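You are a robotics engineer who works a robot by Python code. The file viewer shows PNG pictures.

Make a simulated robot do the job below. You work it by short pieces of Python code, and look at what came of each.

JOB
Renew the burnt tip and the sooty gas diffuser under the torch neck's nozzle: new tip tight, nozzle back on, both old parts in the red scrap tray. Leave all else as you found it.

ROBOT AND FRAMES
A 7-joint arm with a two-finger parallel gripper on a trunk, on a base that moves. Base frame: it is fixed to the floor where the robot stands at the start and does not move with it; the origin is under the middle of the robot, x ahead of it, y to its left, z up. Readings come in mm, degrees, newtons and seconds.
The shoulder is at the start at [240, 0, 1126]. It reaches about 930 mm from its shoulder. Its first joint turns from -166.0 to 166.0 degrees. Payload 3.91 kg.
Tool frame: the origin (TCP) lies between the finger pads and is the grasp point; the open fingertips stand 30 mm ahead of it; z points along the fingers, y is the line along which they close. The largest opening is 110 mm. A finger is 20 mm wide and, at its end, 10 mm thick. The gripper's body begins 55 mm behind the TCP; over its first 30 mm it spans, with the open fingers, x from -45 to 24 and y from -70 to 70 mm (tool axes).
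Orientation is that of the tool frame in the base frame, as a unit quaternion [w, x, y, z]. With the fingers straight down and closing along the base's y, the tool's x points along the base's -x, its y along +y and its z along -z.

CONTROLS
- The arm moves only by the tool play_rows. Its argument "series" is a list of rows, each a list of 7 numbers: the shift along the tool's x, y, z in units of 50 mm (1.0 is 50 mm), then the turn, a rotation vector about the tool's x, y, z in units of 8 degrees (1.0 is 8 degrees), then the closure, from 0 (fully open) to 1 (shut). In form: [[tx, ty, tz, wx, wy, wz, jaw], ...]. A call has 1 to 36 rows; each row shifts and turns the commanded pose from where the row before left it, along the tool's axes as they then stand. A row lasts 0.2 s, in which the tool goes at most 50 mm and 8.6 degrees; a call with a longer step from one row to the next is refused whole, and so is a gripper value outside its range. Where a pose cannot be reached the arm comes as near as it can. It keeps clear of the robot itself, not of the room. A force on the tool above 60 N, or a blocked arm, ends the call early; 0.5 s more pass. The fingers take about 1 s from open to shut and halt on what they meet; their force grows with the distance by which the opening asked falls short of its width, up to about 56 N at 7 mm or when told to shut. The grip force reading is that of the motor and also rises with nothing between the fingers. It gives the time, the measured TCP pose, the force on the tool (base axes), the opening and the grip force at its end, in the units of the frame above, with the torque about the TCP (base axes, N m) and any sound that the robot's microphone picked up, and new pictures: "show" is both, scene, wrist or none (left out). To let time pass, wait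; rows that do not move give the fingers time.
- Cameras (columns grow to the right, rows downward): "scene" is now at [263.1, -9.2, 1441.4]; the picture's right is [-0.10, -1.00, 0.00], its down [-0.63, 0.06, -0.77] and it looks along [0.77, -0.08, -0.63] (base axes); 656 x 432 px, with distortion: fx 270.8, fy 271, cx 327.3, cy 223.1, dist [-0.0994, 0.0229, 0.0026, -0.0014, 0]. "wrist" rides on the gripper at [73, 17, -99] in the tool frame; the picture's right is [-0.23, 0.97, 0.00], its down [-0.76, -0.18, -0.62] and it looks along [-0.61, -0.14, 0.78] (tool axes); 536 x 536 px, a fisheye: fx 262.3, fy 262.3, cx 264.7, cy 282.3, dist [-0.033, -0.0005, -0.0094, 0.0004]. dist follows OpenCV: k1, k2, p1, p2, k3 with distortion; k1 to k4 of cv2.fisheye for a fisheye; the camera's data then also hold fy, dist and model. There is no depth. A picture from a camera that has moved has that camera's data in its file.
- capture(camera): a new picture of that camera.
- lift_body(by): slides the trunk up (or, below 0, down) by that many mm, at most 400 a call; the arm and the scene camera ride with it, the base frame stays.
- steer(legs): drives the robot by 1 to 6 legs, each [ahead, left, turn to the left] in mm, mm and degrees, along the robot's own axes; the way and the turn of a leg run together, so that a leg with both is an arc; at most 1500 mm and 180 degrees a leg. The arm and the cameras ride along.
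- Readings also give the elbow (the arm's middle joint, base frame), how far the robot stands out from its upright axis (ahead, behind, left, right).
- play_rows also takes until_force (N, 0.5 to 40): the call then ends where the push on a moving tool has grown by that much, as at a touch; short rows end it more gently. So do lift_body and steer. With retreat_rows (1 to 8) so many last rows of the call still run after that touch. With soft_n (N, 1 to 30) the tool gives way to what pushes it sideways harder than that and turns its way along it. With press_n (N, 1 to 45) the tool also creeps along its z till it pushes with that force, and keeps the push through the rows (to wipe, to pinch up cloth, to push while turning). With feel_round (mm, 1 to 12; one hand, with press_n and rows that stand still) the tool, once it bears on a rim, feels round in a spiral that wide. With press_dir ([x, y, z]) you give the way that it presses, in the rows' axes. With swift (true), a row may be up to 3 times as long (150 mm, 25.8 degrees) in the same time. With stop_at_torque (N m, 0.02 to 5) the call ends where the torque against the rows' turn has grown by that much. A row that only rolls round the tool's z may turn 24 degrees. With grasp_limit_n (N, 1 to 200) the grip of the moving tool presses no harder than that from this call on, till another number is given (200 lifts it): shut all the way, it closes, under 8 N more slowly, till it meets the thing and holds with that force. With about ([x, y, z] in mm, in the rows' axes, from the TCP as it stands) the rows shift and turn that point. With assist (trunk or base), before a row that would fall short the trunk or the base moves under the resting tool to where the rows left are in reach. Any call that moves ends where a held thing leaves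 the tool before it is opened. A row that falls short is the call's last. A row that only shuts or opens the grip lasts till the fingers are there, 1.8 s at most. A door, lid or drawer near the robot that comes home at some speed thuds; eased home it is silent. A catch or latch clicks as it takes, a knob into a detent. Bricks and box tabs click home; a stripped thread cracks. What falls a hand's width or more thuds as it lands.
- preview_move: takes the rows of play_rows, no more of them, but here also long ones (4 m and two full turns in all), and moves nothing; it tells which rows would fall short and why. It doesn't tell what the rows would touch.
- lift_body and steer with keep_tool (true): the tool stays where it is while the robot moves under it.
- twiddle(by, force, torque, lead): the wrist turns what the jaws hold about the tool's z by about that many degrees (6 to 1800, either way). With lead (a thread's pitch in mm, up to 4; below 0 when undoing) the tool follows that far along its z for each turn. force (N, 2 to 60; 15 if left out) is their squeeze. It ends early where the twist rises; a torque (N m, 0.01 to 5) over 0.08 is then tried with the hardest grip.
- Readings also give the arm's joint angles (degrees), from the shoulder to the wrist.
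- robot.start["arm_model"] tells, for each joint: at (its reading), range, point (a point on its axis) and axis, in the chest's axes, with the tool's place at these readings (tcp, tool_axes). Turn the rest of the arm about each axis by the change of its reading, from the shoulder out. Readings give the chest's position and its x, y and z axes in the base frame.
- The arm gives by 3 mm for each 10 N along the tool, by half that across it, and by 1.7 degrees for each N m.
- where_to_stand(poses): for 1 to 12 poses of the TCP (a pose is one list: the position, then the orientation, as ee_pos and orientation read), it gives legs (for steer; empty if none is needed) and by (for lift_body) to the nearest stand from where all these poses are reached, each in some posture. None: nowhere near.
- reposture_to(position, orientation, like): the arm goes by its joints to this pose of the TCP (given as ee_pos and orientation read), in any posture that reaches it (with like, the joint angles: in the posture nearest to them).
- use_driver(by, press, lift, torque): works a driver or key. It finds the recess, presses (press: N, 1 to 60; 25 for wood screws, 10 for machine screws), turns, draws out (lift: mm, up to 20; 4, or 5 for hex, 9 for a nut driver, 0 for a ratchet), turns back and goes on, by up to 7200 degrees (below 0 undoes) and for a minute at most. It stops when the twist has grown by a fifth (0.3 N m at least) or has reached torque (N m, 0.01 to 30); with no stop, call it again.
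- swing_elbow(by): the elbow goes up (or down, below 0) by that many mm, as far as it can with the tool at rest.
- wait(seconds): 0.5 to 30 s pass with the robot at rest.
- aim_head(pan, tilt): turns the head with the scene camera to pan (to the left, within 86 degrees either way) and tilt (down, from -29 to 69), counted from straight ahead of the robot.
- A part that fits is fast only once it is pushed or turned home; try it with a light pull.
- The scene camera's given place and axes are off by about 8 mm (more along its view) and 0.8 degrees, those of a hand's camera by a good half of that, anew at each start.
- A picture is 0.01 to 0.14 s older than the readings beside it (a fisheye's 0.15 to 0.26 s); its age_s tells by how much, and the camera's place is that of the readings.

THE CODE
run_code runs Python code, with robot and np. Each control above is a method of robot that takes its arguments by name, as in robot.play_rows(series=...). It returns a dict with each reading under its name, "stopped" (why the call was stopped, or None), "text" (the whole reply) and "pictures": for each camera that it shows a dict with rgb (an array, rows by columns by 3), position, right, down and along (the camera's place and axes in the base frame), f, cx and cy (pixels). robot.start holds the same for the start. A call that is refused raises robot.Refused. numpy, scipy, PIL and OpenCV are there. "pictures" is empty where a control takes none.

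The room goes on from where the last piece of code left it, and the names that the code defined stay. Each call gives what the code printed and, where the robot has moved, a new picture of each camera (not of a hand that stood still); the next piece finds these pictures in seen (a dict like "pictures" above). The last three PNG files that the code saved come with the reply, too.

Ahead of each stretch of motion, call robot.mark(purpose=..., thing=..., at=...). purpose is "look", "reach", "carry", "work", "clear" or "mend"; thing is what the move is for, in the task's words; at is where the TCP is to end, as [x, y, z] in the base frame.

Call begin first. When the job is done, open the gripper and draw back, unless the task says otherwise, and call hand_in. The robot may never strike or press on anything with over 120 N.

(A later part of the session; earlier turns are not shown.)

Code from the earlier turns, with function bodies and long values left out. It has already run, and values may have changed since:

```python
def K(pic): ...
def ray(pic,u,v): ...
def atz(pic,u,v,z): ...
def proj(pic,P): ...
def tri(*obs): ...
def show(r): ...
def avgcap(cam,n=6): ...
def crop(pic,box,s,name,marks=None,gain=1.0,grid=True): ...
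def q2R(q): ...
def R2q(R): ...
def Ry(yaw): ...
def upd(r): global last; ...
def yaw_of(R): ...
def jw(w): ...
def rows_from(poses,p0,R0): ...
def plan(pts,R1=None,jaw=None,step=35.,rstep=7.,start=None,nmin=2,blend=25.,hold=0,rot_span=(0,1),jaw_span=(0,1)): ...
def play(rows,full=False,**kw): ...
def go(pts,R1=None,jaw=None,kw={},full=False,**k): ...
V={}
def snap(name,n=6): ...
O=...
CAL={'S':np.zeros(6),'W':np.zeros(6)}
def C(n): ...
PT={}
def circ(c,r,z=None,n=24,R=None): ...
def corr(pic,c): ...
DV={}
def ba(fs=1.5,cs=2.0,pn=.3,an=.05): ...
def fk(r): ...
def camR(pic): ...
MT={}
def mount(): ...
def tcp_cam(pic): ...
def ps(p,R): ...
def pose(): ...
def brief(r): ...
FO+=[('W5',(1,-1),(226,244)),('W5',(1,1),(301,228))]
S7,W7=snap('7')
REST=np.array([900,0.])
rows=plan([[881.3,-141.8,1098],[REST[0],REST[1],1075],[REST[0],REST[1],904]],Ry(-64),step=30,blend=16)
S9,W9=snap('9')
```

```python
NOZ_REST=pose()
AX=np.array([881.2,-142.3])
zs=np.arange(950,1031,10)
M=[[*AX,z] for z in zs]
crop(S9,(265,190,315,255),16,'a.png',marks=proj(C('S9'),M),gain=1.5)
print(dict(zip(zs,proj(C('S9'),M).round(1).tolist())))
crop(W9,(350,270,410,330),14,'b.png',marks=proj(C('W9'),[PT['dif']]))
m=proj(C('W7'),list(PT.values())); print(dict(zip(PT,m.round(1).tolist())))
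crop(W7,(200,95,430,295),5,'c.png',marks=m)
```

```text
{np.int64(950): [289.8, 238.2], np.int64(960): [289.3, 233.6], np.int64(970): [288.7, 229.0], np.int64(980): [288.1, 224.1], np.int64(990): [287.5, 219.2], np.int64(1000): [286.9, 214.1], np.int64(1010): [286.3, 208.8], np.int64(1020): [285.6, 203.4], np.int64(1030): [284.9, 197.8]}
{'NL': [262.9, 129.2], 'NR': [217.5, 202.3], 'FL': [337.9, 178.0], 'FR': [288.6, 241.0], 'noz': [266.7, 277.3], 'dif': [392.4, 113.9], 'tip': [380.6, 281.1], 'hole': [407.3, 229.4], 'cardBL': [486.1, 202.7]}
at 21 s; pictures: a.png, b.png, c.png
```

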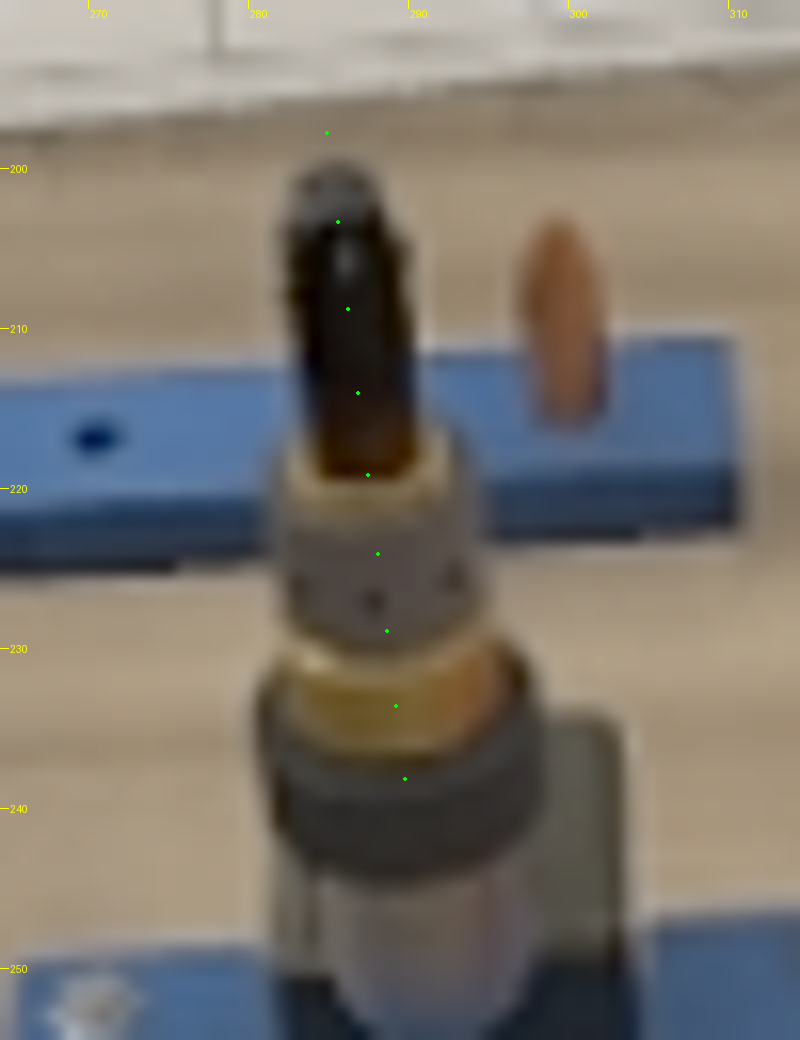

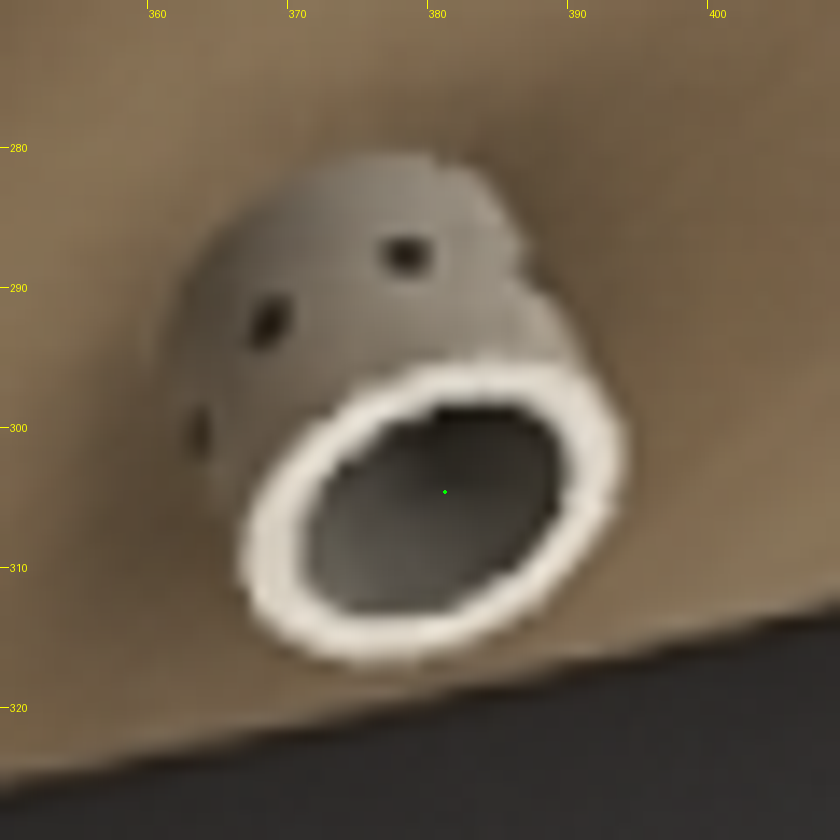

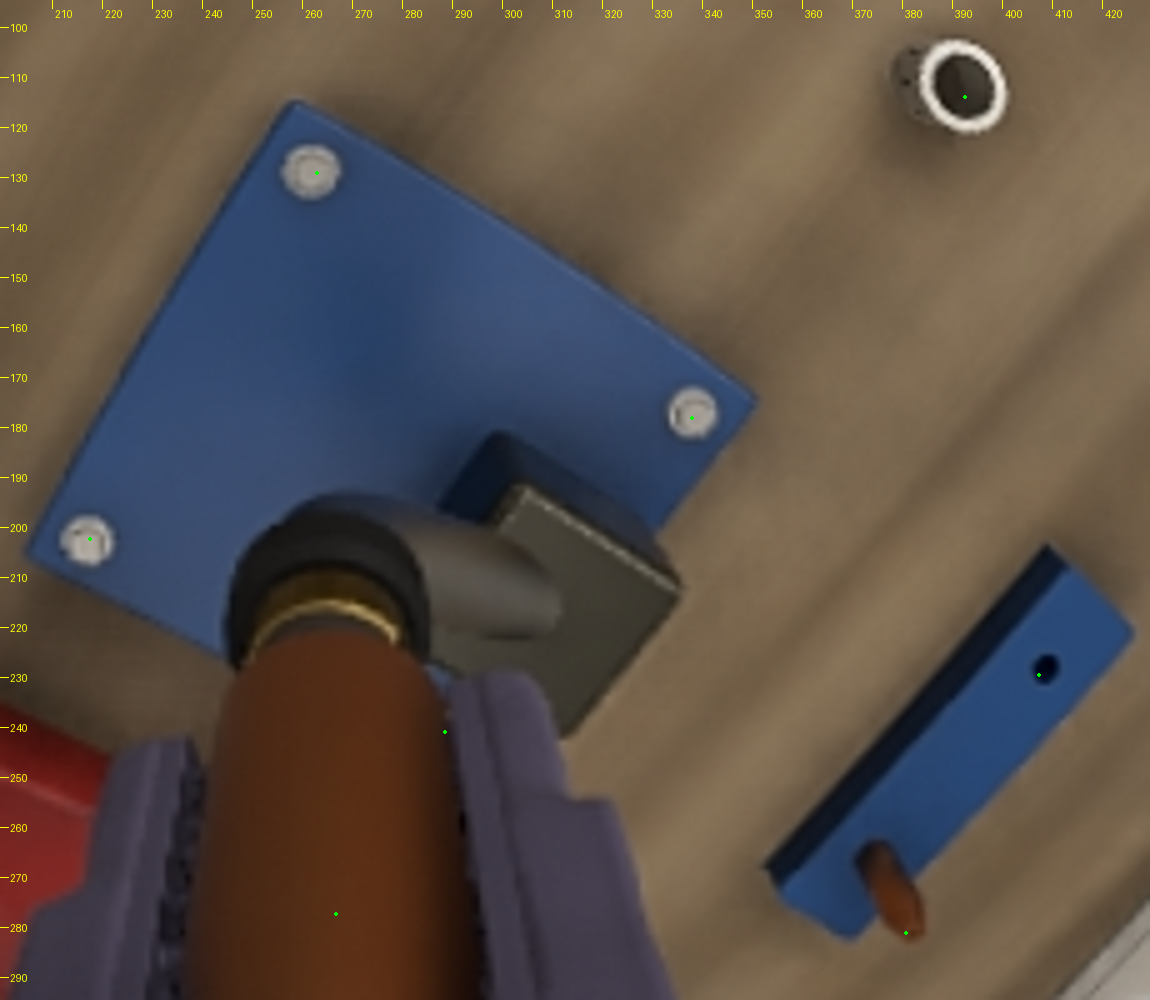

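```python
for k,px in {'NL':(261.7,128.8),'NR':(217.1,202.6),'FL':(338.1,176.9),'dif':(392.1,111.8),'hole':(408.6,228.2)}.items(): O[k]['W7']=px
O['dif']['W9']=(380.4,306.0)
FO+=[('W7',(1,-1),(238,242)),('W7',(1,1),(289.7,230.8))]
robot.mark(purpose='clear',thing='nozzle',at=[900,-1,960])
play([[0,0,0,0,0,0,jw(44)]])
robot.mark(purpose='reach',thing='burnt tip',at=[881.2,-142.3,1028])
p,R=pose()
rows=plan([[p[0],p[1],1070],[*AX,1076],[*AX,1048]],Ry(-110),jaw=jw(32),step=35,blend=50,rot_span=(.25,.9),jaw_span=(.3,.7),hold=1)
print(len(rows),robot.preview_move(series=rows)['text'])
play(rows,full=True)
S10,W10=snap('10')
m=proj(C('W10'),list(PT.values())); print(dict(zip(PT,m.round(1).tolist())))
crop(W10,(170,30,430,300),4,'a.png',marks=m)
M=np.vstack([circ(AX,5,993),circ(AX,10,975),circ(AX,10,991),[[*AX,1022]]])
crop(W10,(230,185,300,275),12,'b.png',marks=proj(C('W10'),M),gain=1.5)
```

```text
t 21.3 pose [899.17   0.85 888.08] yaw -64.02 [-0.01  0.02] read [898.6, 2.0, 887.7] F [0.6, 0.4, 0.2] T [-0.03, -0.02, -0.02] w 44.0 gf 0.1 stop None J [-86.5, 101.4, 72.5, 120.9, -108.9, -98.6, 7.9]
14 every row is in reach
clock: 24.3
ee_pos: [879.9, -142.1, 1048.2]
orientation: [-0.002, 0.818, 0.575, -0.003]
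wrist_force: [-0.7, -0.4, -0.3]
torque: [0.04, 0.03, -0.03]
grip_width: 32.3
gripper_force: 0.1
joint angles: [-63.1, 114.4, 58.9, 105.4, -124.2, -110.1, 36.1]
elbow: [758.4, 166.9, 1111.6]
joints allow a turn about the tool's z of: [140.0, -40.0]
trunk travel left (down, up): [-461.0, 222.0]
robot x, y, heading: [285.6, 37.2, -18.6]
stands out: [681.0, 340.0, 342.0, 340.0]
chest position: [415.8, -4.3, 945.9]
chest axes: [[0.949, -0.3153, 0.0], [0.3153, 0.949, 0.0], [0.0, 0.0, 1.0]]
head pan, tilt: [-5.6, 39.4]
t 24.3 pose [ 880.3  -143.   1048.16] yaw -109.98 [-0.39 -0.08] read [879.9, -142.1, 1048.2] F [-0.7, -0.4, -0.3] T [0.04, 0.03, -0.03] w 32.3 gf 0.1 stop None J [-63.1, 114.4, 58.9, 105.4, -124.2, -110.1, 36.1]
{'NL': [226.2, 143.6], 'NR': [249.5, 218.4], 'FL': [313.0, 124.4], 'FR': [327.5, 202.5], 'noz': [267.2, 256.0], 'dif': [293.0, 42.9], 'tip': [426.1, 174.7], 'hole': [408.3, 112.7], 'cardBL': [440.1, 38.6]}
at 24 s; pictures: scene, wrist, a.png, b.png
```

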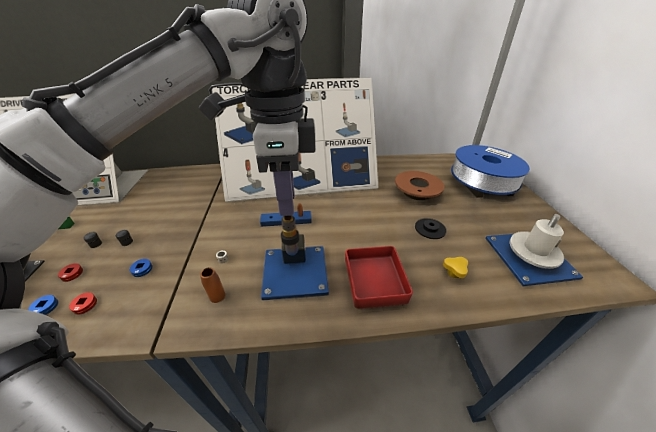

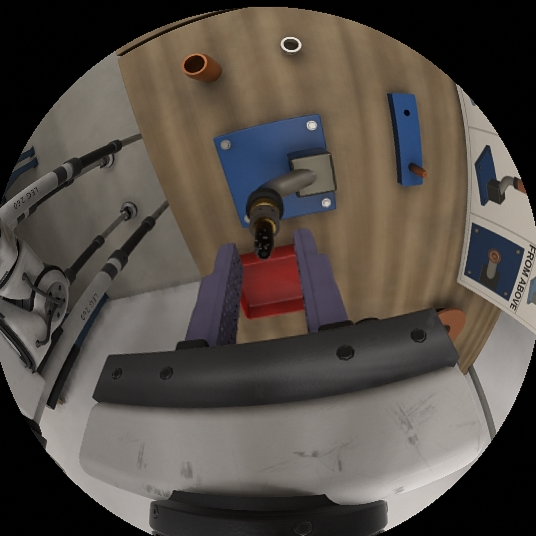

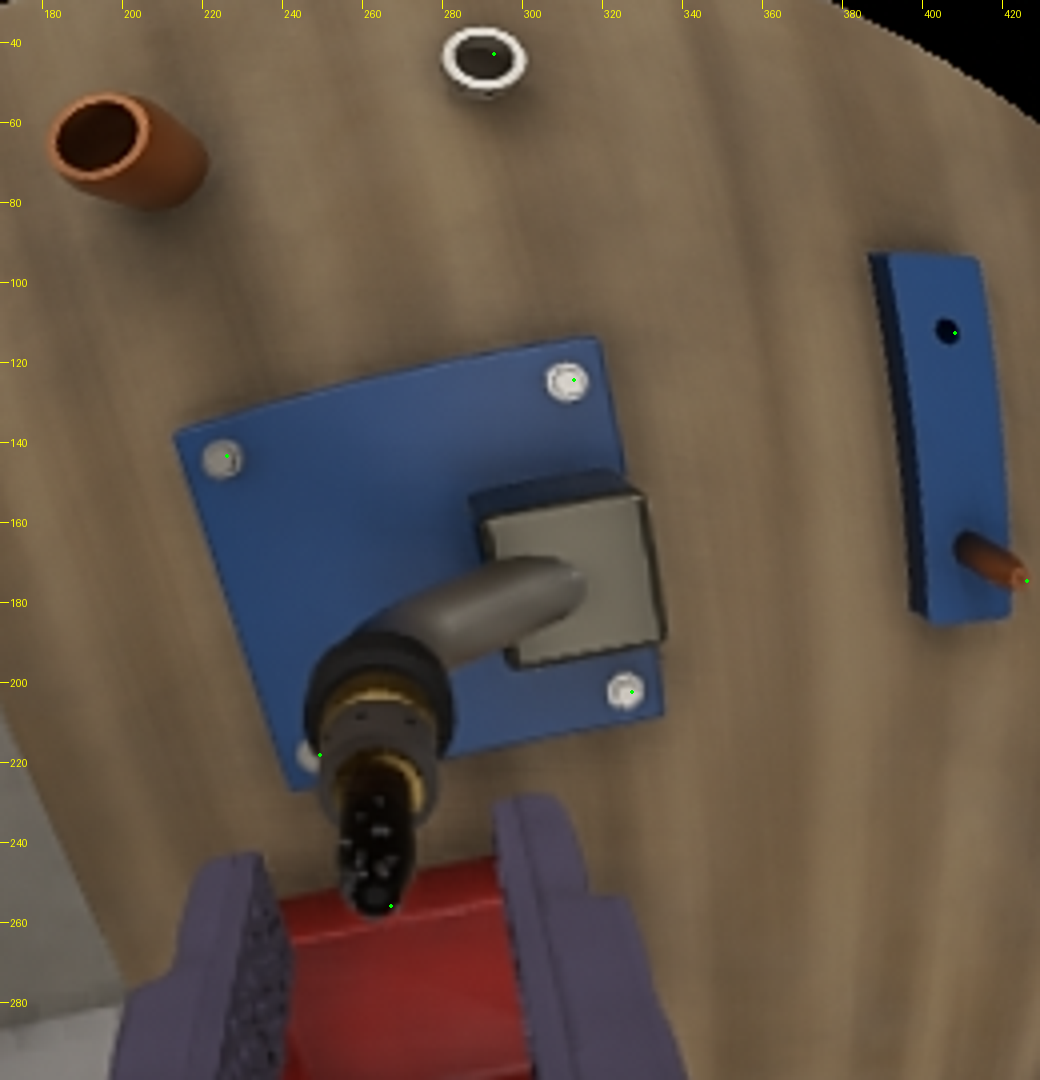

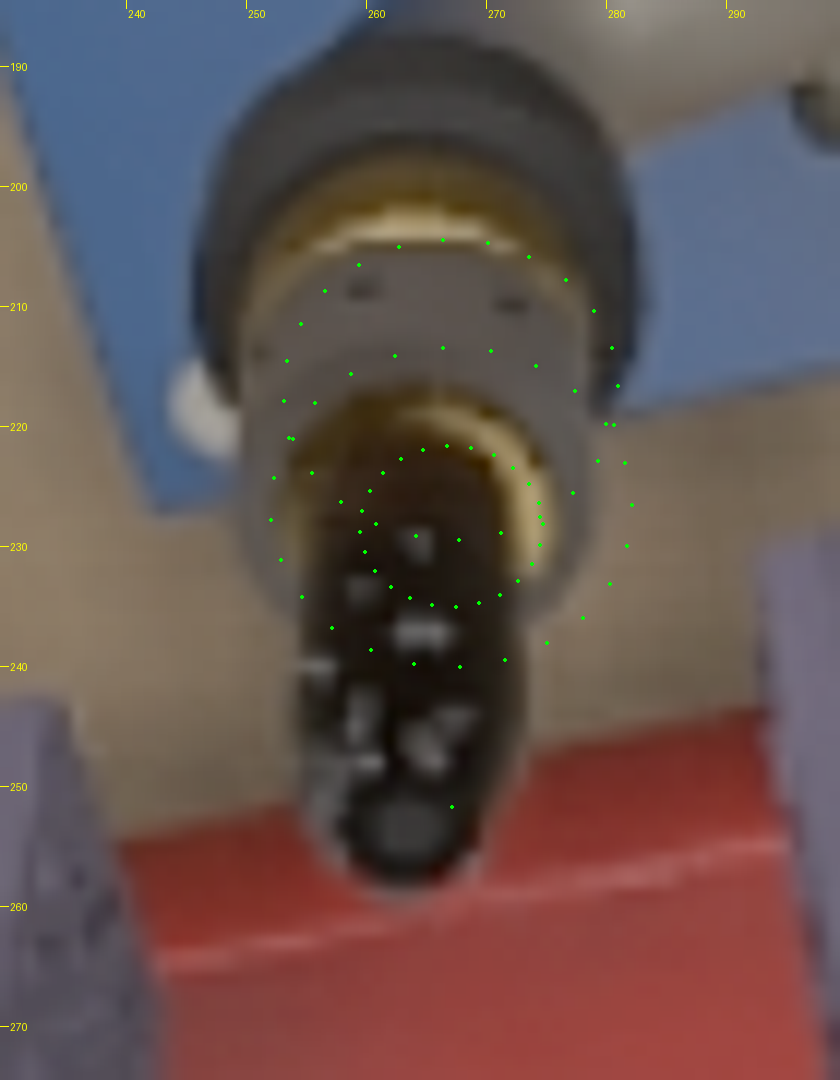

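```python
from scipy.ndimage import map_coordinates, gaussian_filter
from scipy.optimize import minimize
for k,px in {'NL':(225.0,144.2),'FL':(311.2,124.8),'FR':(325.8,202.1),'dif':(290.5,44.1),'hole':(406.3,112.2),'tip':(424.4,174.1)}.items(): O[k]['W10']=px
FO+=[('W10',(1,-1),(234.7,242.7)),('W10',(1,1),(292.8,229.6))]
ba(fs=.5,cs=.5,pn=.7,an=.25); print(DV)
def toolcam():
    q=dict(V['W0']); q['position']=MT['p'].copy(); q['right'],q['down'],q['along']=MT['R'].as_matrix().T
    return corr(q,CAL['W'])
TC=toolcam()
print('axis px',proj(TC,[[0,0,z] for z in (-23,0,30,45,55,70)]))
def fitcirc(cam,img,c,r,sign=1,arc=(0,360),R=None,d=0.35,free_r=True,chan=None):
    g=img.astype(float); g=g.mean(2) if chan is None else g@np.array(chan,float)
    t=np.radians(np.linspace(arc[0],arc[1],90)); D=np.stack([np.cos(t),np.sin(t),0*t],1)
    if R is not None: D=R.apply(D)
    def f(x):
        cc=np.array([x[0],x[1],c[2]]); rr=x[2] if free_r else r
        a=proj(cam,cc+D*(rr+d)); b=proj(cam,cc+D*(rr-d))
        v=sign*(map_coordinates(g,a[:,::-1].T,order=1)-map_coordinates(g,b[:,::-1].T,order=1))
        return -np.mean(np.sign(v)*np.sqrt(np.abs(v)+1))
    best=None
    for dx in (-1,0,1):
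        for dy in (-1,0,1):
            x0=np.array([c[0]+dx,c[1]+dy,r]); s=minimize(f,x0,method='Nelder-Mead',options={'initial_simplex':x0+np.vstack([np.zeros(3),np.eye(3)*.5]),'xatol':.01,'fatol':.001})
            if best is None or s.fun<best.fun: best=s
    return best.x,best.fun
for n in ['W5','W6','W7','W8','W9']:
    print(n,fitcirc(TC,V[n]['rgb'],[0,0,-23],9.5))
crop(W7,(230,280,305,345),12,'a.png',marks=proj(TC,circ([0,0,-23],9.5)))
```

```text
S [-1.09 -8.37 25.78  0.25  0.31  0.53  0.29  0.02 -0.09] [2.14 2.31 3.14 0.3  0.3  0.27 0.48 0.49 0.5 ]
W [-0.66 -2.72 -1.82  0.13 -0.07 -0.08 -0.38  0.11  0.22] [0.65 0.77 1.4  0.21 0.23 0.23 0.37 0.48 0.49]
fing [ 9.35 29.99] cost 35.14190913208316
NL [864.62 -86.07 859.31] [0.53 0.65 1.54]
NR [ 833.5  -176.41  859.24] [0.63 0.79 1.58]
FL [ 954.62 -116.8   859.49] [0.67 0.83 1.76]
FR [ 923.67 -207.3   858.72] [0.74 0.99 1.82]
noz [ 880.88 -142.29 1026.31] [0.35 0.52 1.06]
dif [988.14 -23.   864.  ] [0.89 0.94 1.62]
tip [1044.23 -214.01  893.32] [1.35 1.42 2.12]
hole [1067.09 -148.1   861.84] [1.49 1.32 2.41]
cardBL [1205.72  -57.25  846.73] [4.86 1.89 4.7 ]
[(('fing', 'W5', 1, -1), [1.8, -0.3]), (('fing', 'W10', 1, 1), [-2.0, 0.6])]
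{'S0': array([ 0.51,  0.96, -0.33,  0.12,  0.05, -0.03]), 'S1': array([-0.01,  0.02,  0.21, -0.02,  0.03,  0.04]), 'S2': array([-0.02, -0.04,  0.01,  0.04, -0.02,  0.01]), 'S3': array([-0.03, -0.05, -0.14, -0.06,  0.01, -0.  ]), 'S4': array([ 0.01, -0.04, -0.  ,  0.04,  0.01,  0.01]), 'W1': array([-0.01,  0.09, -0.06, -0.11, -0.04, -0.02]), 'W2': array([-0.12, -0.19,  0.62,  0.14, -0.02,  0.06]), 'W3': array([ 0.34, -0.04,  0.25, -0.07, -0.13,  0.06]), 'W4': array([-0.34, -0.29, -0.88, -0.08,  0.47, -0.94]), 'W10': array([-0.3 ,  0.3 , -0.64,  0.01,  0.18,  0.22]), 'W5': array([ 0.16,  0.53, -0.4 ,  0.16, -0.23, -0.15]), 'W7': array([ 0.17, -0.37,  1.34, -0.03, -0.2 ,  0.34]), 'W9': array([ 0.08, -0.07, -0.03,  0.03,  0.03, -0.02])}
axis px [[267.18 316.84]
 [266.93 282.44]
 [266.67 250.02]
 [266.56 237.6 ]
 [266.5  230.38]
 [266.42 220.86]]
W5 (array([ 1.12, -0.97,  9.08]), np.float64(-6.509963142028264))
W6 (array([-0.54, -0.37,  9.28]), np.float64(-5.962157525708185))
W7 (array([-0.53, -0.37,  9.28]), np.float64(-5.755574457780315))
W8 (array([-0.52, -0.38,  9.3 ]), np.float64(-5.289502309798408))
W9 (array([-0.54, -0.36,  9.28]), np.float64(-5.558605265425756))
at 24 s; pictures: a.png
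```

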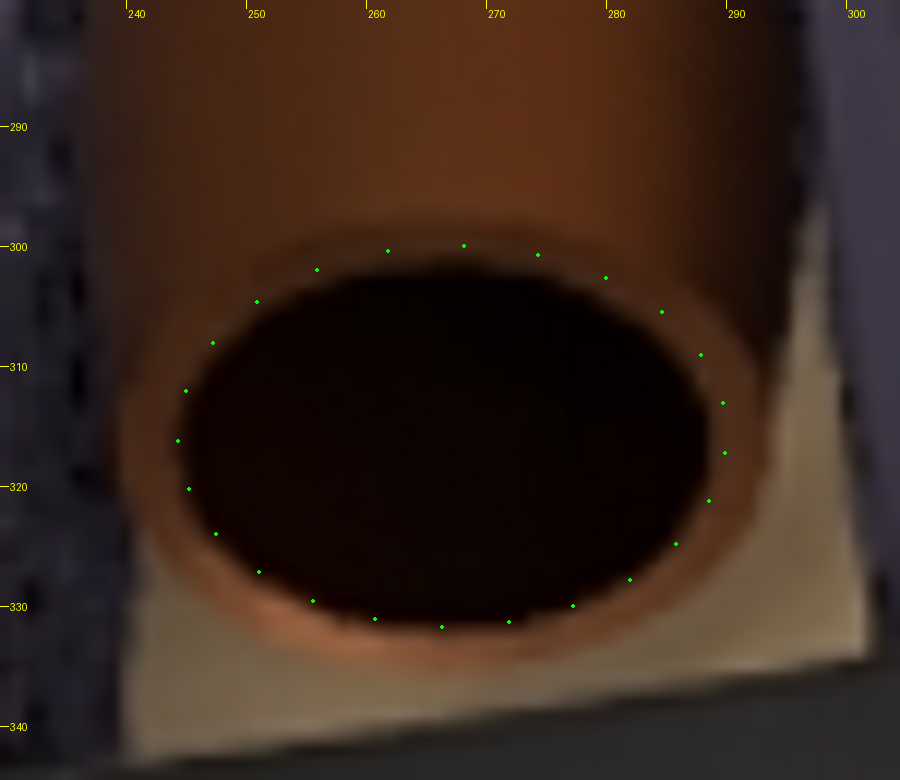

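```python
p,R=pose()
h=p[2]
a=fitcirc(TC,W10['rgb'],[0,-1.5,h-991],7.5,sign=-1,arc=(-100,100),chan=[1,0,-1]); print(a)
b=fitcirc(TC,W10['rgb'],[0,-1.5,h-975],10,sign=1,arc=(-70,70),chan=[1,0,-1],free_r=False); print(b)
print(atz(TC,263.5,253,h-1022.5))
crop(W10,(230,185,300,275),12,'b.png',marks=proj(TC,np.vstack([circ(a[0],a[0][2],h-991),circ(a[0],10,h-991),circ(a[0],10,h-975),circ(a[0],14,h-961)])),gain=1.5)
print(p+R.apply([a[0][0],a[0][1],h-991]))
M=np.vstack([circ(PT['noz'],r,z,16) for r,z in [(7.3,993),(10,975),(14,961)]])
crop(S9,(270,195,310,250),20,'a.png',marks=proj(C('S9'),M),gain=1.5)
```

```text
(array([ 1.37, -1.39,  7.62]), np.float64(-3.3439711358953046))
(array([ 1.6 , -0.79,  9.59]), np.float64(-3.132982755886646))
[ 1.07 -1.59 25.66]
[ 879.07 -141.31  991.  ]
at 24 s; pictures: b.png, a.png
```

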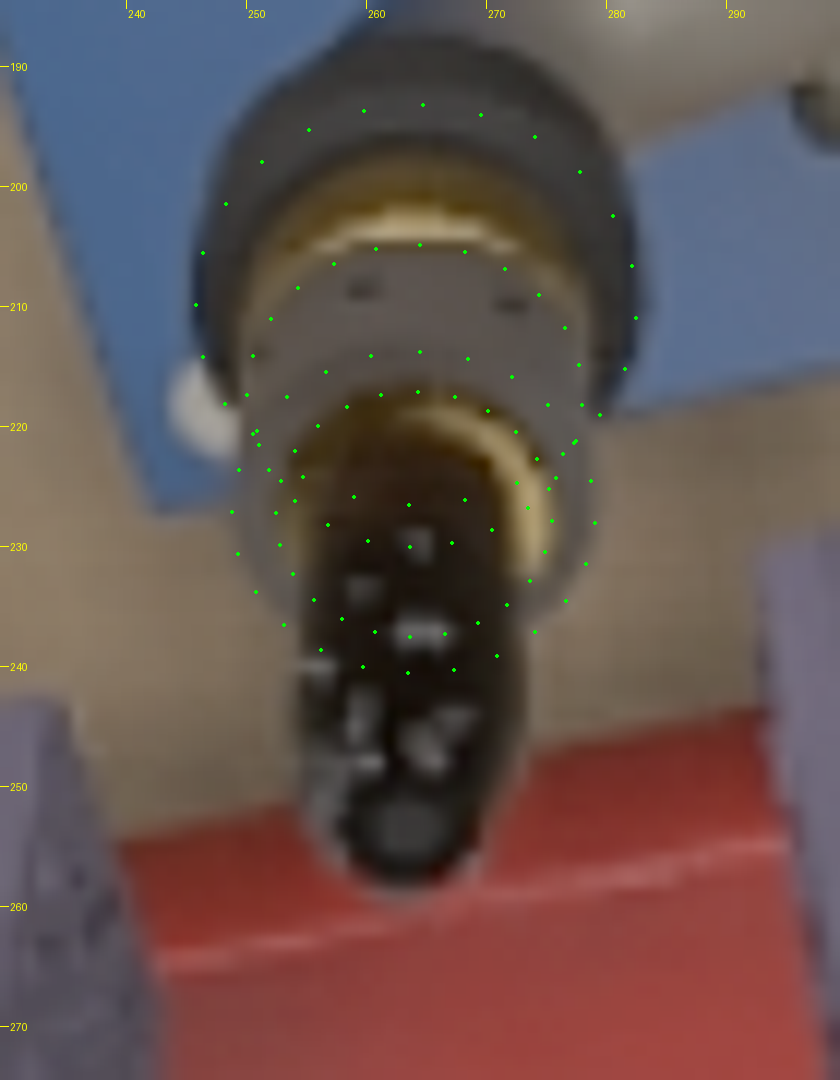

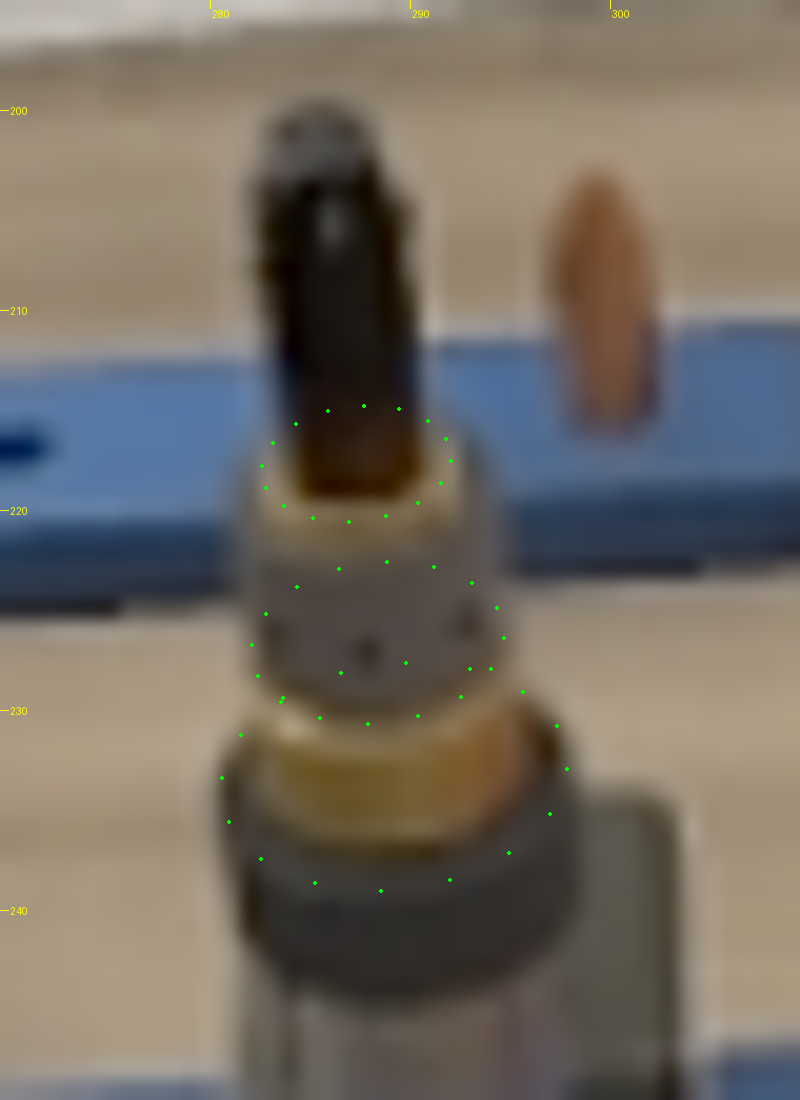

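```python
tgt=[879.6,-141.6,1028]
robot.mark(purpose='reach',thing='burnt tip',at=tgt)
go([tgt],Ry(-110),jaw=jw(20),step=10,hold=1)
S11,W11=snap('11')
p,R=pose(); h=p[2]
a=fitcirc(TC,W11['rgb'],[0,0,h-991.3],7.5,sign=-1,arc=(-100,100),chan=[1,0,-1]); print(a)
b=fitcirc(TC,W11['rgb'],[0,0,h-975.3],10,sign=1,arc=(-70,70),chan=[1,0,-1],free_r=False); print(b)
crop(W11,(225,195,310,295),10,'b.png',marks=proj(TC,np.vstack([circ([0,0],7.5,h-991.3),circ([0,0],14,h-961.3),[[0,0,h-1022.5]]])),gain=1.5)
```

```text
t 25.4 pose [ 880.3  -142.51 1027.9 ] yaw -109.93 [0.4  0.11] read [878.9, -139.6, 1027.1] F [-0.3, 0.4, -0.8] T [-0.01, 0.02, 0.01] w 20.2 gf 0.1 stop None J [-64.2, 113.0, 60.0, 108.7, -122.5, -108.2, 35.5]
(array([-1.77,  0.06,  7.87]), np.float64(-3.5085888564890517))
(array([-1.21,  0.34, 10.17]), np.float64(-3.450019705304781))
at 25 s; pictures: scene, wrist, b.png
```

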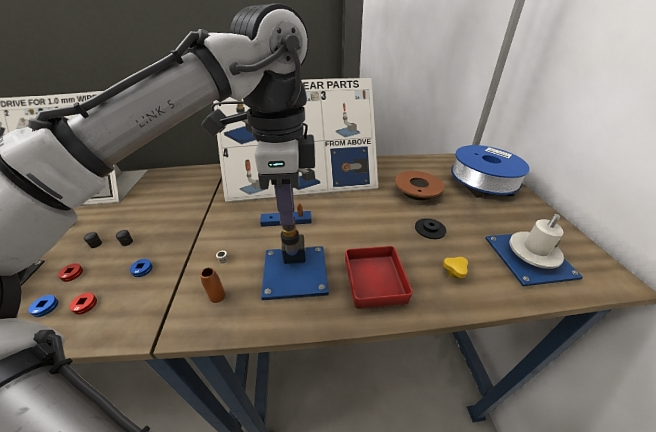

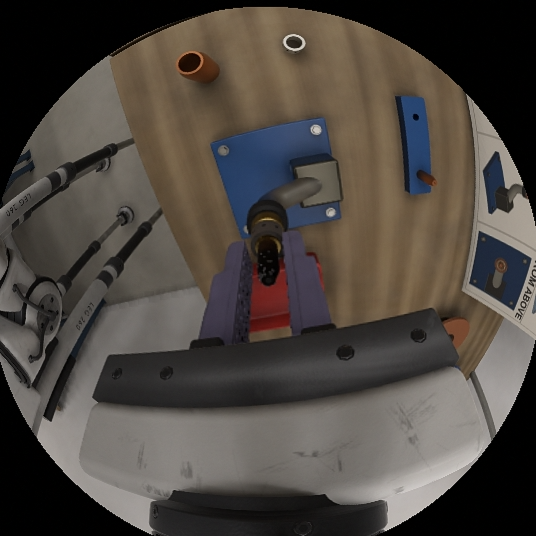

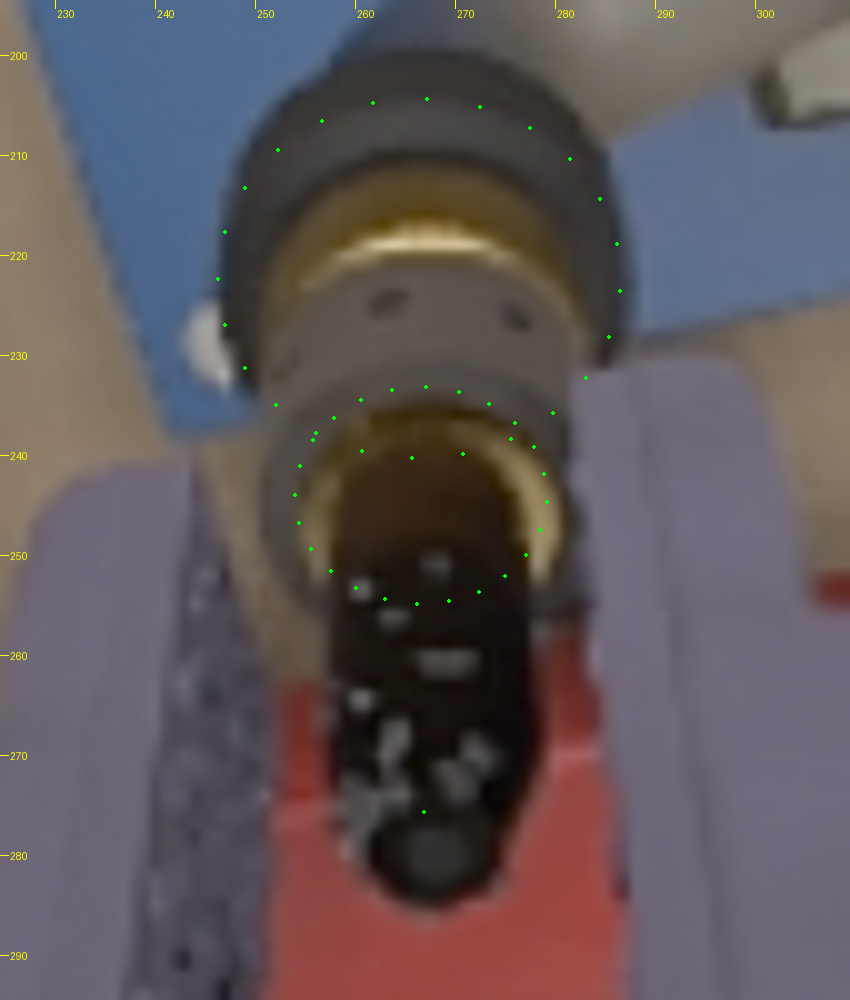

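```python
def blob(pic,cam,P,r,sign,chan=None,d=.8,search=4):
    # image-space shift that best fits a projected circle
    g=pic['rgb'].astype(float); g=g.mean(2) if chan is None else g@np.array(chan,float)
    a=proj(cam,circ(P,r+d,n=60)); b=proj(cam,circ(P,r-d,n=60)); c=proj(cam,[P])[0]
    def val(s): return sign*(map_coordinates(g,(a+s)[:,::-1].T,order=1)-map_coordinates(g,(b+s)[:,::-1].T,order=1))
    def f(s):
        v=val(s); return -np.mean(np.sign(v)*np.sqrt(np.abs(v)))
    G=[np.array([i,j]) for i in np.arange(-search,search+.1,1.) for j in np.arange(-search,search+.1,1.)]
    s0=min(G,key=f); s=minimize(f,s0,method='Nelder-Mead',options={'initial_simplex':s0+np.array([[0,0],[.5,0],[0,.5]]),'xatol':.01,'fatol':.001})
    return c+s.x,-s.fun,np.mean(val(s.x)>5)
LM={'NL':(5.5,-1,[1,0,0]),'NR':(5.5,-1,[1,0,0]),'FL':(5.5,-1,[1,0,0]),'FR':(5.5,-1,[1,0,0]),'hole':(4,1,[0,0,1]),'dif':(7.6,1,None)}
def detect(n,keys=None,pr=True):
    out={}
    for k in keys or LM:
        r,s,ch=LM[k]
        px,sc,fr=blob(V[n],C(n),PT[k],r,s,ch)
        if pr: print(n,k,px,round(sc,1),round(fr,2),O[k].get(n))
        if fr>.93: out[k]=tuple(px)
    return out
for n in ['W1','W2','W3','W4','W5','W6','W7','W10','W11']:
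    for k,px in detect(n,pr=n in('W2','W10','W11')).items(): O[k][n]=px
O['noz']['W5']=tuple(proj(TC,[[1.12,-.97,-23]])[0]); O['noz']['W6']=tuple(proj(TC,[[-.54,-.37,-23]])[0])
for n in ['W2','W3','W4']: O['noz'][n]=tuple(blob(V[n],C(n),PT['noz'],9.25,1,d=.5)[0])
O['ball']={'W10':(263.5,253.2),'W11':(267.7,279.8),'S9':(285.4,201.8),'W2':(266.1,218.2),'W4':(262.3,244.2)}
ba(fs=.5,cs=.5,pn=1.,an=.3); print(DV)
def CT(n): return corr(V[n],CAL[n[0]]+np.r_[DV[n],0,0,0])
def true_tcp(cam):
    R=camR(cam)*camR(TC).inv(); return cam['position']-R.apply(TC['position']),R
TC=toolcam()
for n in ['W2','W4','W5','W6','W7','W10','W11']: print(n,ps(*true_tcp(CT(n))),'| enc',ps(*V[n]['tcp']))
p,R=pose()
F=[p+R.apply([sx*10,-20,z]) for sx in(-1,1) for z in (0,10,20,30)]
crop(S11,(265,170,315,250),14,'a.png',marks=proj(C('S11'),np.vstack([F,circ(PT['noz'],14,961.5,16)])),gain=1.5)
```

```text
W2 NL [295.51 140.18] 8.4 1.0 (295.5, 140.2)
W2 NR [225.47 154.82] 8.3 1.0 (225.3, 154.8)
W2 FL [306.89 203.15] 6.8 1.0 (306.8, 203)
W2 FR [242.87 215.33] 6.9 1.0 (242.7, 215.2)
W2 hole [320.27 267.37] 5.6 1.0 (320.2, 267.2)
W2 dif [372.51 196.02] 8.9 1.0 (372.3, 195.8)
W10 NL [225.2  144.29] 7.0 1.0 (225.0, 144.2)
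W10 NR [247.85 218.27] 3.6 0.6 None
W10 FL [311.29 124.96] 9.7 1.0 (311.2, 124.8)
W10 FR [325.83 202.18] 8.9 1.0 (325.8, 202.1)
W10 hole [406.36 112.46] 7.7 1.0 (406.3, 112.2)
W10 dif [290.63  43.9 ] 12.0 1.0 (290.5, 44.1)
W11 NL [222.99 149.99] 7.0 1.0 None
W11 NR [248.01 228.73] 2.4 0.47 None
W11 FL [315.53 129.28] 9.8 1.0 None
W11 FR [330.21 211.8 ] 8.7 1.0 None
W11 hole [415.39 116.65] 7.9 1.0 None
W11 dif [293.76  41.77] 11.8 1.0 None
S [-1.44 -8.55 25.66  0.27  0.32  0.49  0.28 -0.   -0.09] [2.19 2.19 3.23 0.3  0.32 0.29 0.48 0.49 0.5 ]
W [-0.74 -3.02 -2.28  0.12 -0.09 -0.17 -0.27  0.16  0.13] [0.67 0.79 1.37 0.21 0.23 0.24 0.36 0.48 0.47]
fing [ 9.3  29.99] cost 38.20288078311394
NL [864.59 -86.11 859.24] [0.55 0.63 1.5 ]
NR [ 833.55 -176.37  859.31] [0.61 0.73 1.54]
FL [ 954.71 -116.96  859.18] [0.67 0.8  1.69]
FR [ 923.97 -207.44  858.6 ] [0.7  0.92 1.72]
noz [ 880.62 -142.02 1026.67] [0.31 0.42 1.01]
dif [988.27 -22.88 863.97] [0.93 0.96 1.64]
tip [1044.81 -214.21  892.76] [1.36 1.38 2.08]
hole [1067.72 -148.31  861.25] [1.43 1.29 2.25]
cardBL [1205.62  -57.14  846.8 ] [4.71 1.93 4.51]
ball [ 880.36 -141.55 1025.24] [0.33 0.49 1.1 ]
[(('fing', 'W5', 1, -1), [2.3, -0.2]), (('fing', 'W10', 1, -1), [-0.8, -1.6]), (('fing', 'W10', 1, 1), [-3.3, 0.1])]
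{'S0': array([ 0.58,  1.25, -0.42,  0.1 ,  0.05, -0.03]), 'S1': array([-0.03,  0.12,  0.38, -0.04,  0.03,  0.04]), 'S2': array([-0.01, -0.03,  0.02,  0.02, -0.  ,  0.  ]), 'S3': array([ 0.  , -0.06, -0.22, -0.09,  0.02,  0.  ]), 'S4': array([ 0.06, -0.02,  0.01,  0.01,  0.04,  0.01]), 'W1': array([ 0.01,  0.11, -0.14, -0.06, -0.01, -0.1 ]), 'W2': array([ 0.43, -0.64,  0.75,  0.08, -0.06,  0.07]), 'W3': array([ 0.46,  0.04,  0.58, -0.11, -0.05,  0.02]), 'W4': array([-0.75, -0.34, -1.09, -0.12,  0.58, -0.84]), 'W10': array([ 0.77,  1.21, -1.15,  0.07,  0.12,  0.1 ]), 'W5': array([-0.11,  0.78, -0.61,  0.15, -0.18, -0.02]), 'W7': array([ 0.24, -0.19,  1.78, -0.01, -0.16,  0.42]), 'W9': array([ 0.17,  0.03, -0.08, -0.01,  0.06, -0.  ]), 'S9': array([-0.08, -0.21, -0.03,  0.13, -0.05,  0.02]), 'W11': array([-0.66, -0.58, -0.36,  0.07, -0.03, -0.03]), 'W6': array([-0.64, -0.4 ,  0.47,  0.01, -0.16,  0.04])}
W2 [ 874.43 -137.9  1115.35] yaw -18.27 [ 0.28 -0.03] | enc [ 874.41 -138.25 1116.43] yaw -18.18 [ 0.35 -0.06]
W4 [ 883.15 -143.21 1060.27] yaw -83.92 [-0.2   0.01] | enc [ 882.5  -143.88 1059.46] yaw -84.94 [-0.12  0.12]
W5 [ 881.81 -142.38 1004.51] yaw -85.09 [-0.21  0.29] | enc [ 882.3  -142.47 1003.75] yaw -84.99 [-0.08  0.12]
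W6 [ 880.84 -142.27 1003.12] yaw -85.16 [-0.19  0.16] | enc [ 881.82 -142.45 1003.75] yaw -85.03 [-0.1   0.13]
W7 [ 880.88 -142.14 1030.6 ] yaw -64.44 [0.19 0.03] | enc [ 880.78 -141.16 1032.1 ] yaw -64.02 [0.06 0.01]
W10 [ 881.12 -143.67 1049.72] yaw -109.97 [-0.23 -0.1 ] | enc [ 880.3  -143.   1048.16] yaw -109.98 [-0.39 -0.08]
W11 [ 880.13 -141.46 1027.73] yaw -109.93 [0.4  0.19] | enc [ 880.3  -142.51 1027.9 ] yaw -109.93 [0.4  0.11]
at 25 s; pictures: a.png
```

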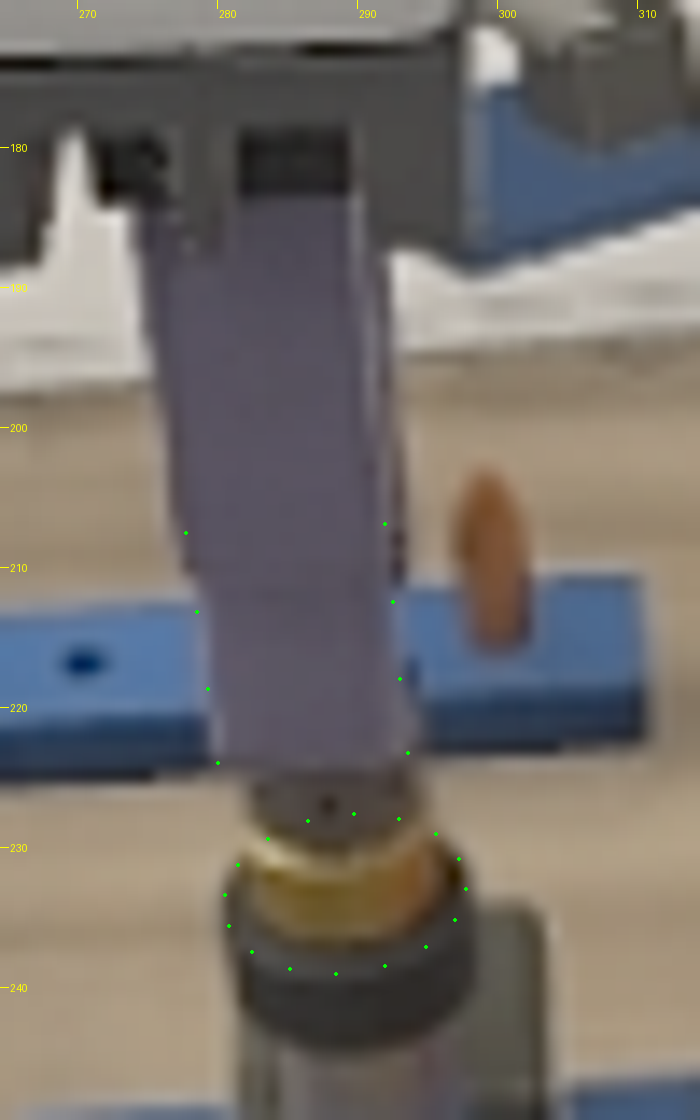

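```python
AX=np.array([880.5,-141.9])
robot.mark(purpose='work',thing='burnt tip',at=[880.3,-142.5,1034])
r=upd(robot.twiddle(by=-1800,force=40,torque=0.8,lead=-1.25)); print(r['text']); brief(r)
S12,W12=snap('12')
crop(W12,(225,195,310,295),10,'b.png',gain=1.5)
crop(S12,(255,170,325,250),12,'a.png',gain=1.5)
```

```text
clock: 90.3
ee_pos: [878.1, -141.1, 1033.4]
orientation: [-0.001, 0.998, -0.068, 0.005]
wrist_force: [0.2, -0.5, 0.2]
mean force: [-0.73, -0.09, -2.6]
torque: [0.01, -0.01, 0.01]
grip_width: 18.6
gripper_force: 0.0
joint angles: [-59.8, 107.1, 55.5, 108.0, -118.8, -115.1, 109.4]
elbow: [784.1, 165.2, 1068.5]
trunk travel left (down, up): [-459.0, 223.0]
robot x, y, heading: [285.6, 37.2, -18.6]
stands out: [722.0, 340.0, 347.0, 340.0]
chest position: [417.2, -4.7, 943.9]
chest axes: [[0.949, -0.3153, 0.0], [0.3153, 0.949, 0.0], [0.0, 0.0, 1.0]]
head pan, tilt: [-5.6, 39.4]
fingers rolled: -822.0
strokes: 10
t 90.3 pose [ 879.65 -141.01 1034.15] yaw 172.22 [0.64 0.26] read [878.1, -141.1, 1033.4] F [0.2, -0.5, 0.2] T [0.01, -0.01, 0.01] w 18.6 gf 0.0 stop None J [-59.8, 107.1, 55.5, 108.0, -118.8, -115.1, 109.4]
at 90 s; pictures: scene, wrist, b.png, a.png
```

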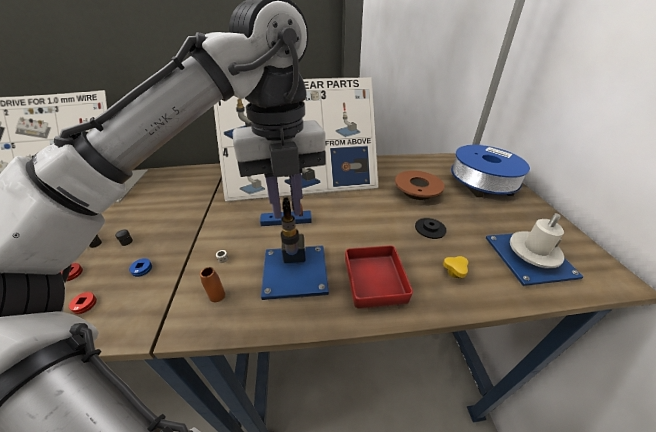

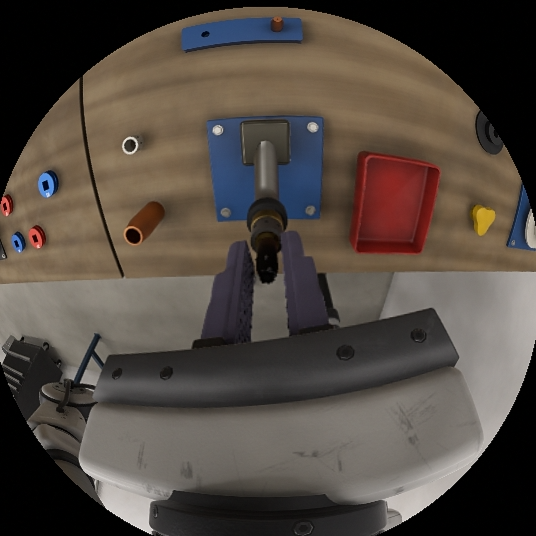

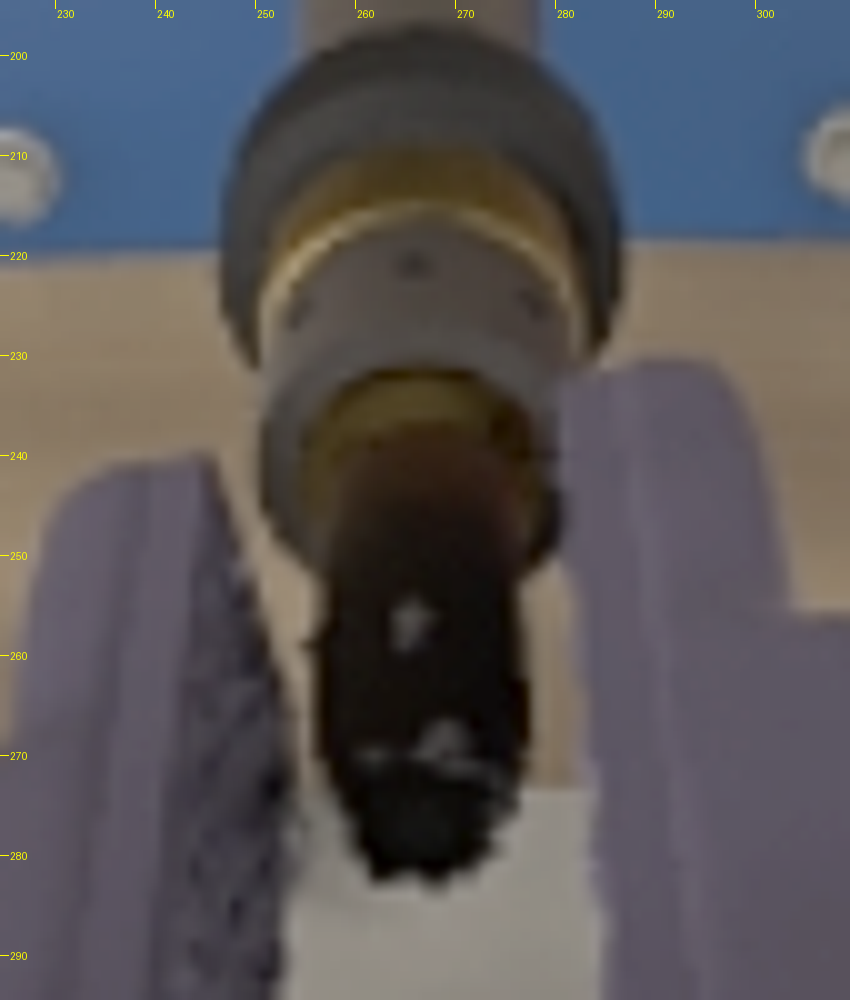

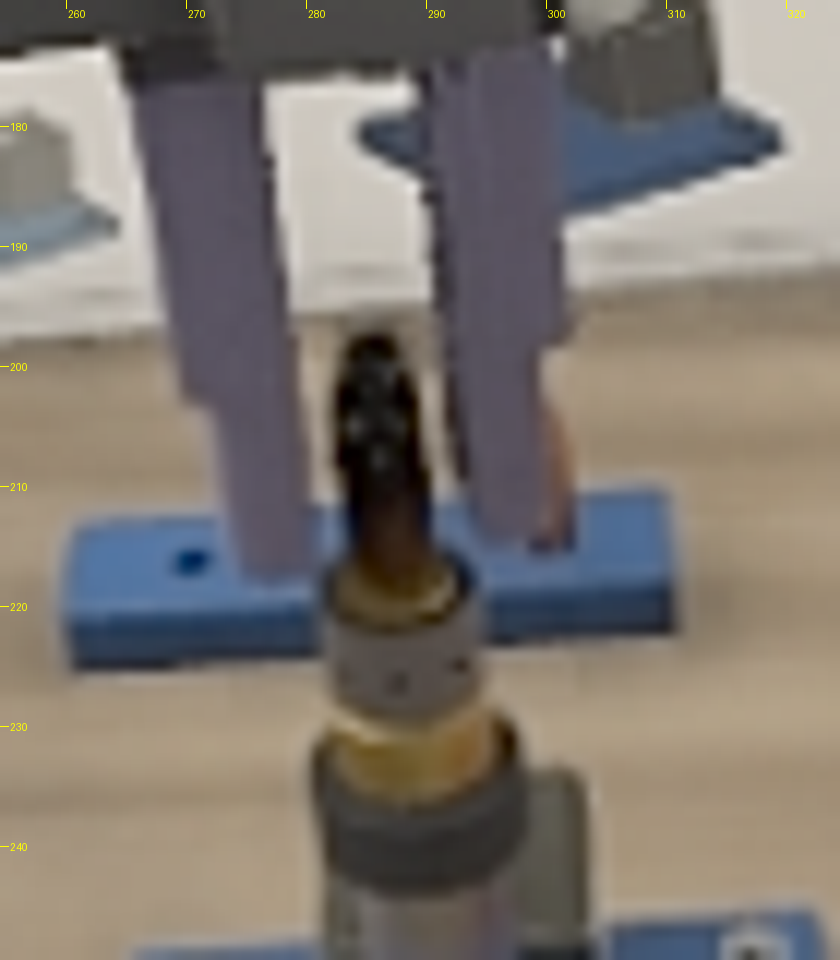

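```python
for k,px in detect('W12').items(): O[k]['W12']=px
robot.mark(purpose='work',thing='burnt tip',at=[880,-141.5,1038])
r=upd(robot.twiddle(by=-1800,force=20,torque=0.8,lead=-1.25)); print(r['text']); brief(r)
S13,W13=snap('13')
crop(W13,(225,195,310,295),10,'b.png',gain=1.5)
crop(S13,(255,170,325,250),12,'a.png',gain=1.5)
```

```text
W12 NL [225.1  211.79] 6.4 1.0 None
W12 NR [309.93 209.77] 6.2 1.0 None
W12 FL [217.49 129.6 ] 9.7 1.0 None
W12 FR [312.24 126.64] 9.1 1.0 None
W12 hole [204.99  33.79] 7.9 1.0 None
W12 dif [129.52 145.1 ] 11.2 1.0 None
clock: 142.5
ee_pos: [880.1, -140.6, 1039.3]
orientation: [0.001, 0.888, 0.46, 0.005]
wrist_force: [0.8, -0.2, 0.5]
torque: [0.02, 0.01, 0.0]
grip_width: 10.6
gripper_force: 24.8
joint angles: [-64.0, 114.5, 59.3, 106.9, -123.5, -108.9, 51.4]
elbow: [757.7, 172.1, 1110.1]
trunk travel left (down, up): [-459.0, 223.0]
robot x, y, heading: [285.6, 37.2, -18.6]
stands out: [682.0, 340.0, 345.0, 340.0]
chest position: [417.2, -4.7, 943.9]
chest axes: [[0.949, -0.3153, 0.0], [0.3153, 0.949, 0.0], [0.0, 0.0, 1.0]]
head pan, tilt: [-5.6, 39.4]
fingers rolled: -660.0
strokes: 11
stopped: it has come off its thread and is still held
t 142.5 pose [ 880.38 -142.88 1041.35] yaw -125.08 [0.62 0.17] read [880.1, -140.6, 1039.3] F [0.8, -0.2, 0.5] T [0.02, 0.01, 0.0] w 10.6 gf 24.8 stop it has come off its thread and is still held J [-64.0, 114.5, 59.3, 106.9, -123.5, -108.9, 51.4]
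at 143 s; pictures: scene, wrist, b.png, a.png
```

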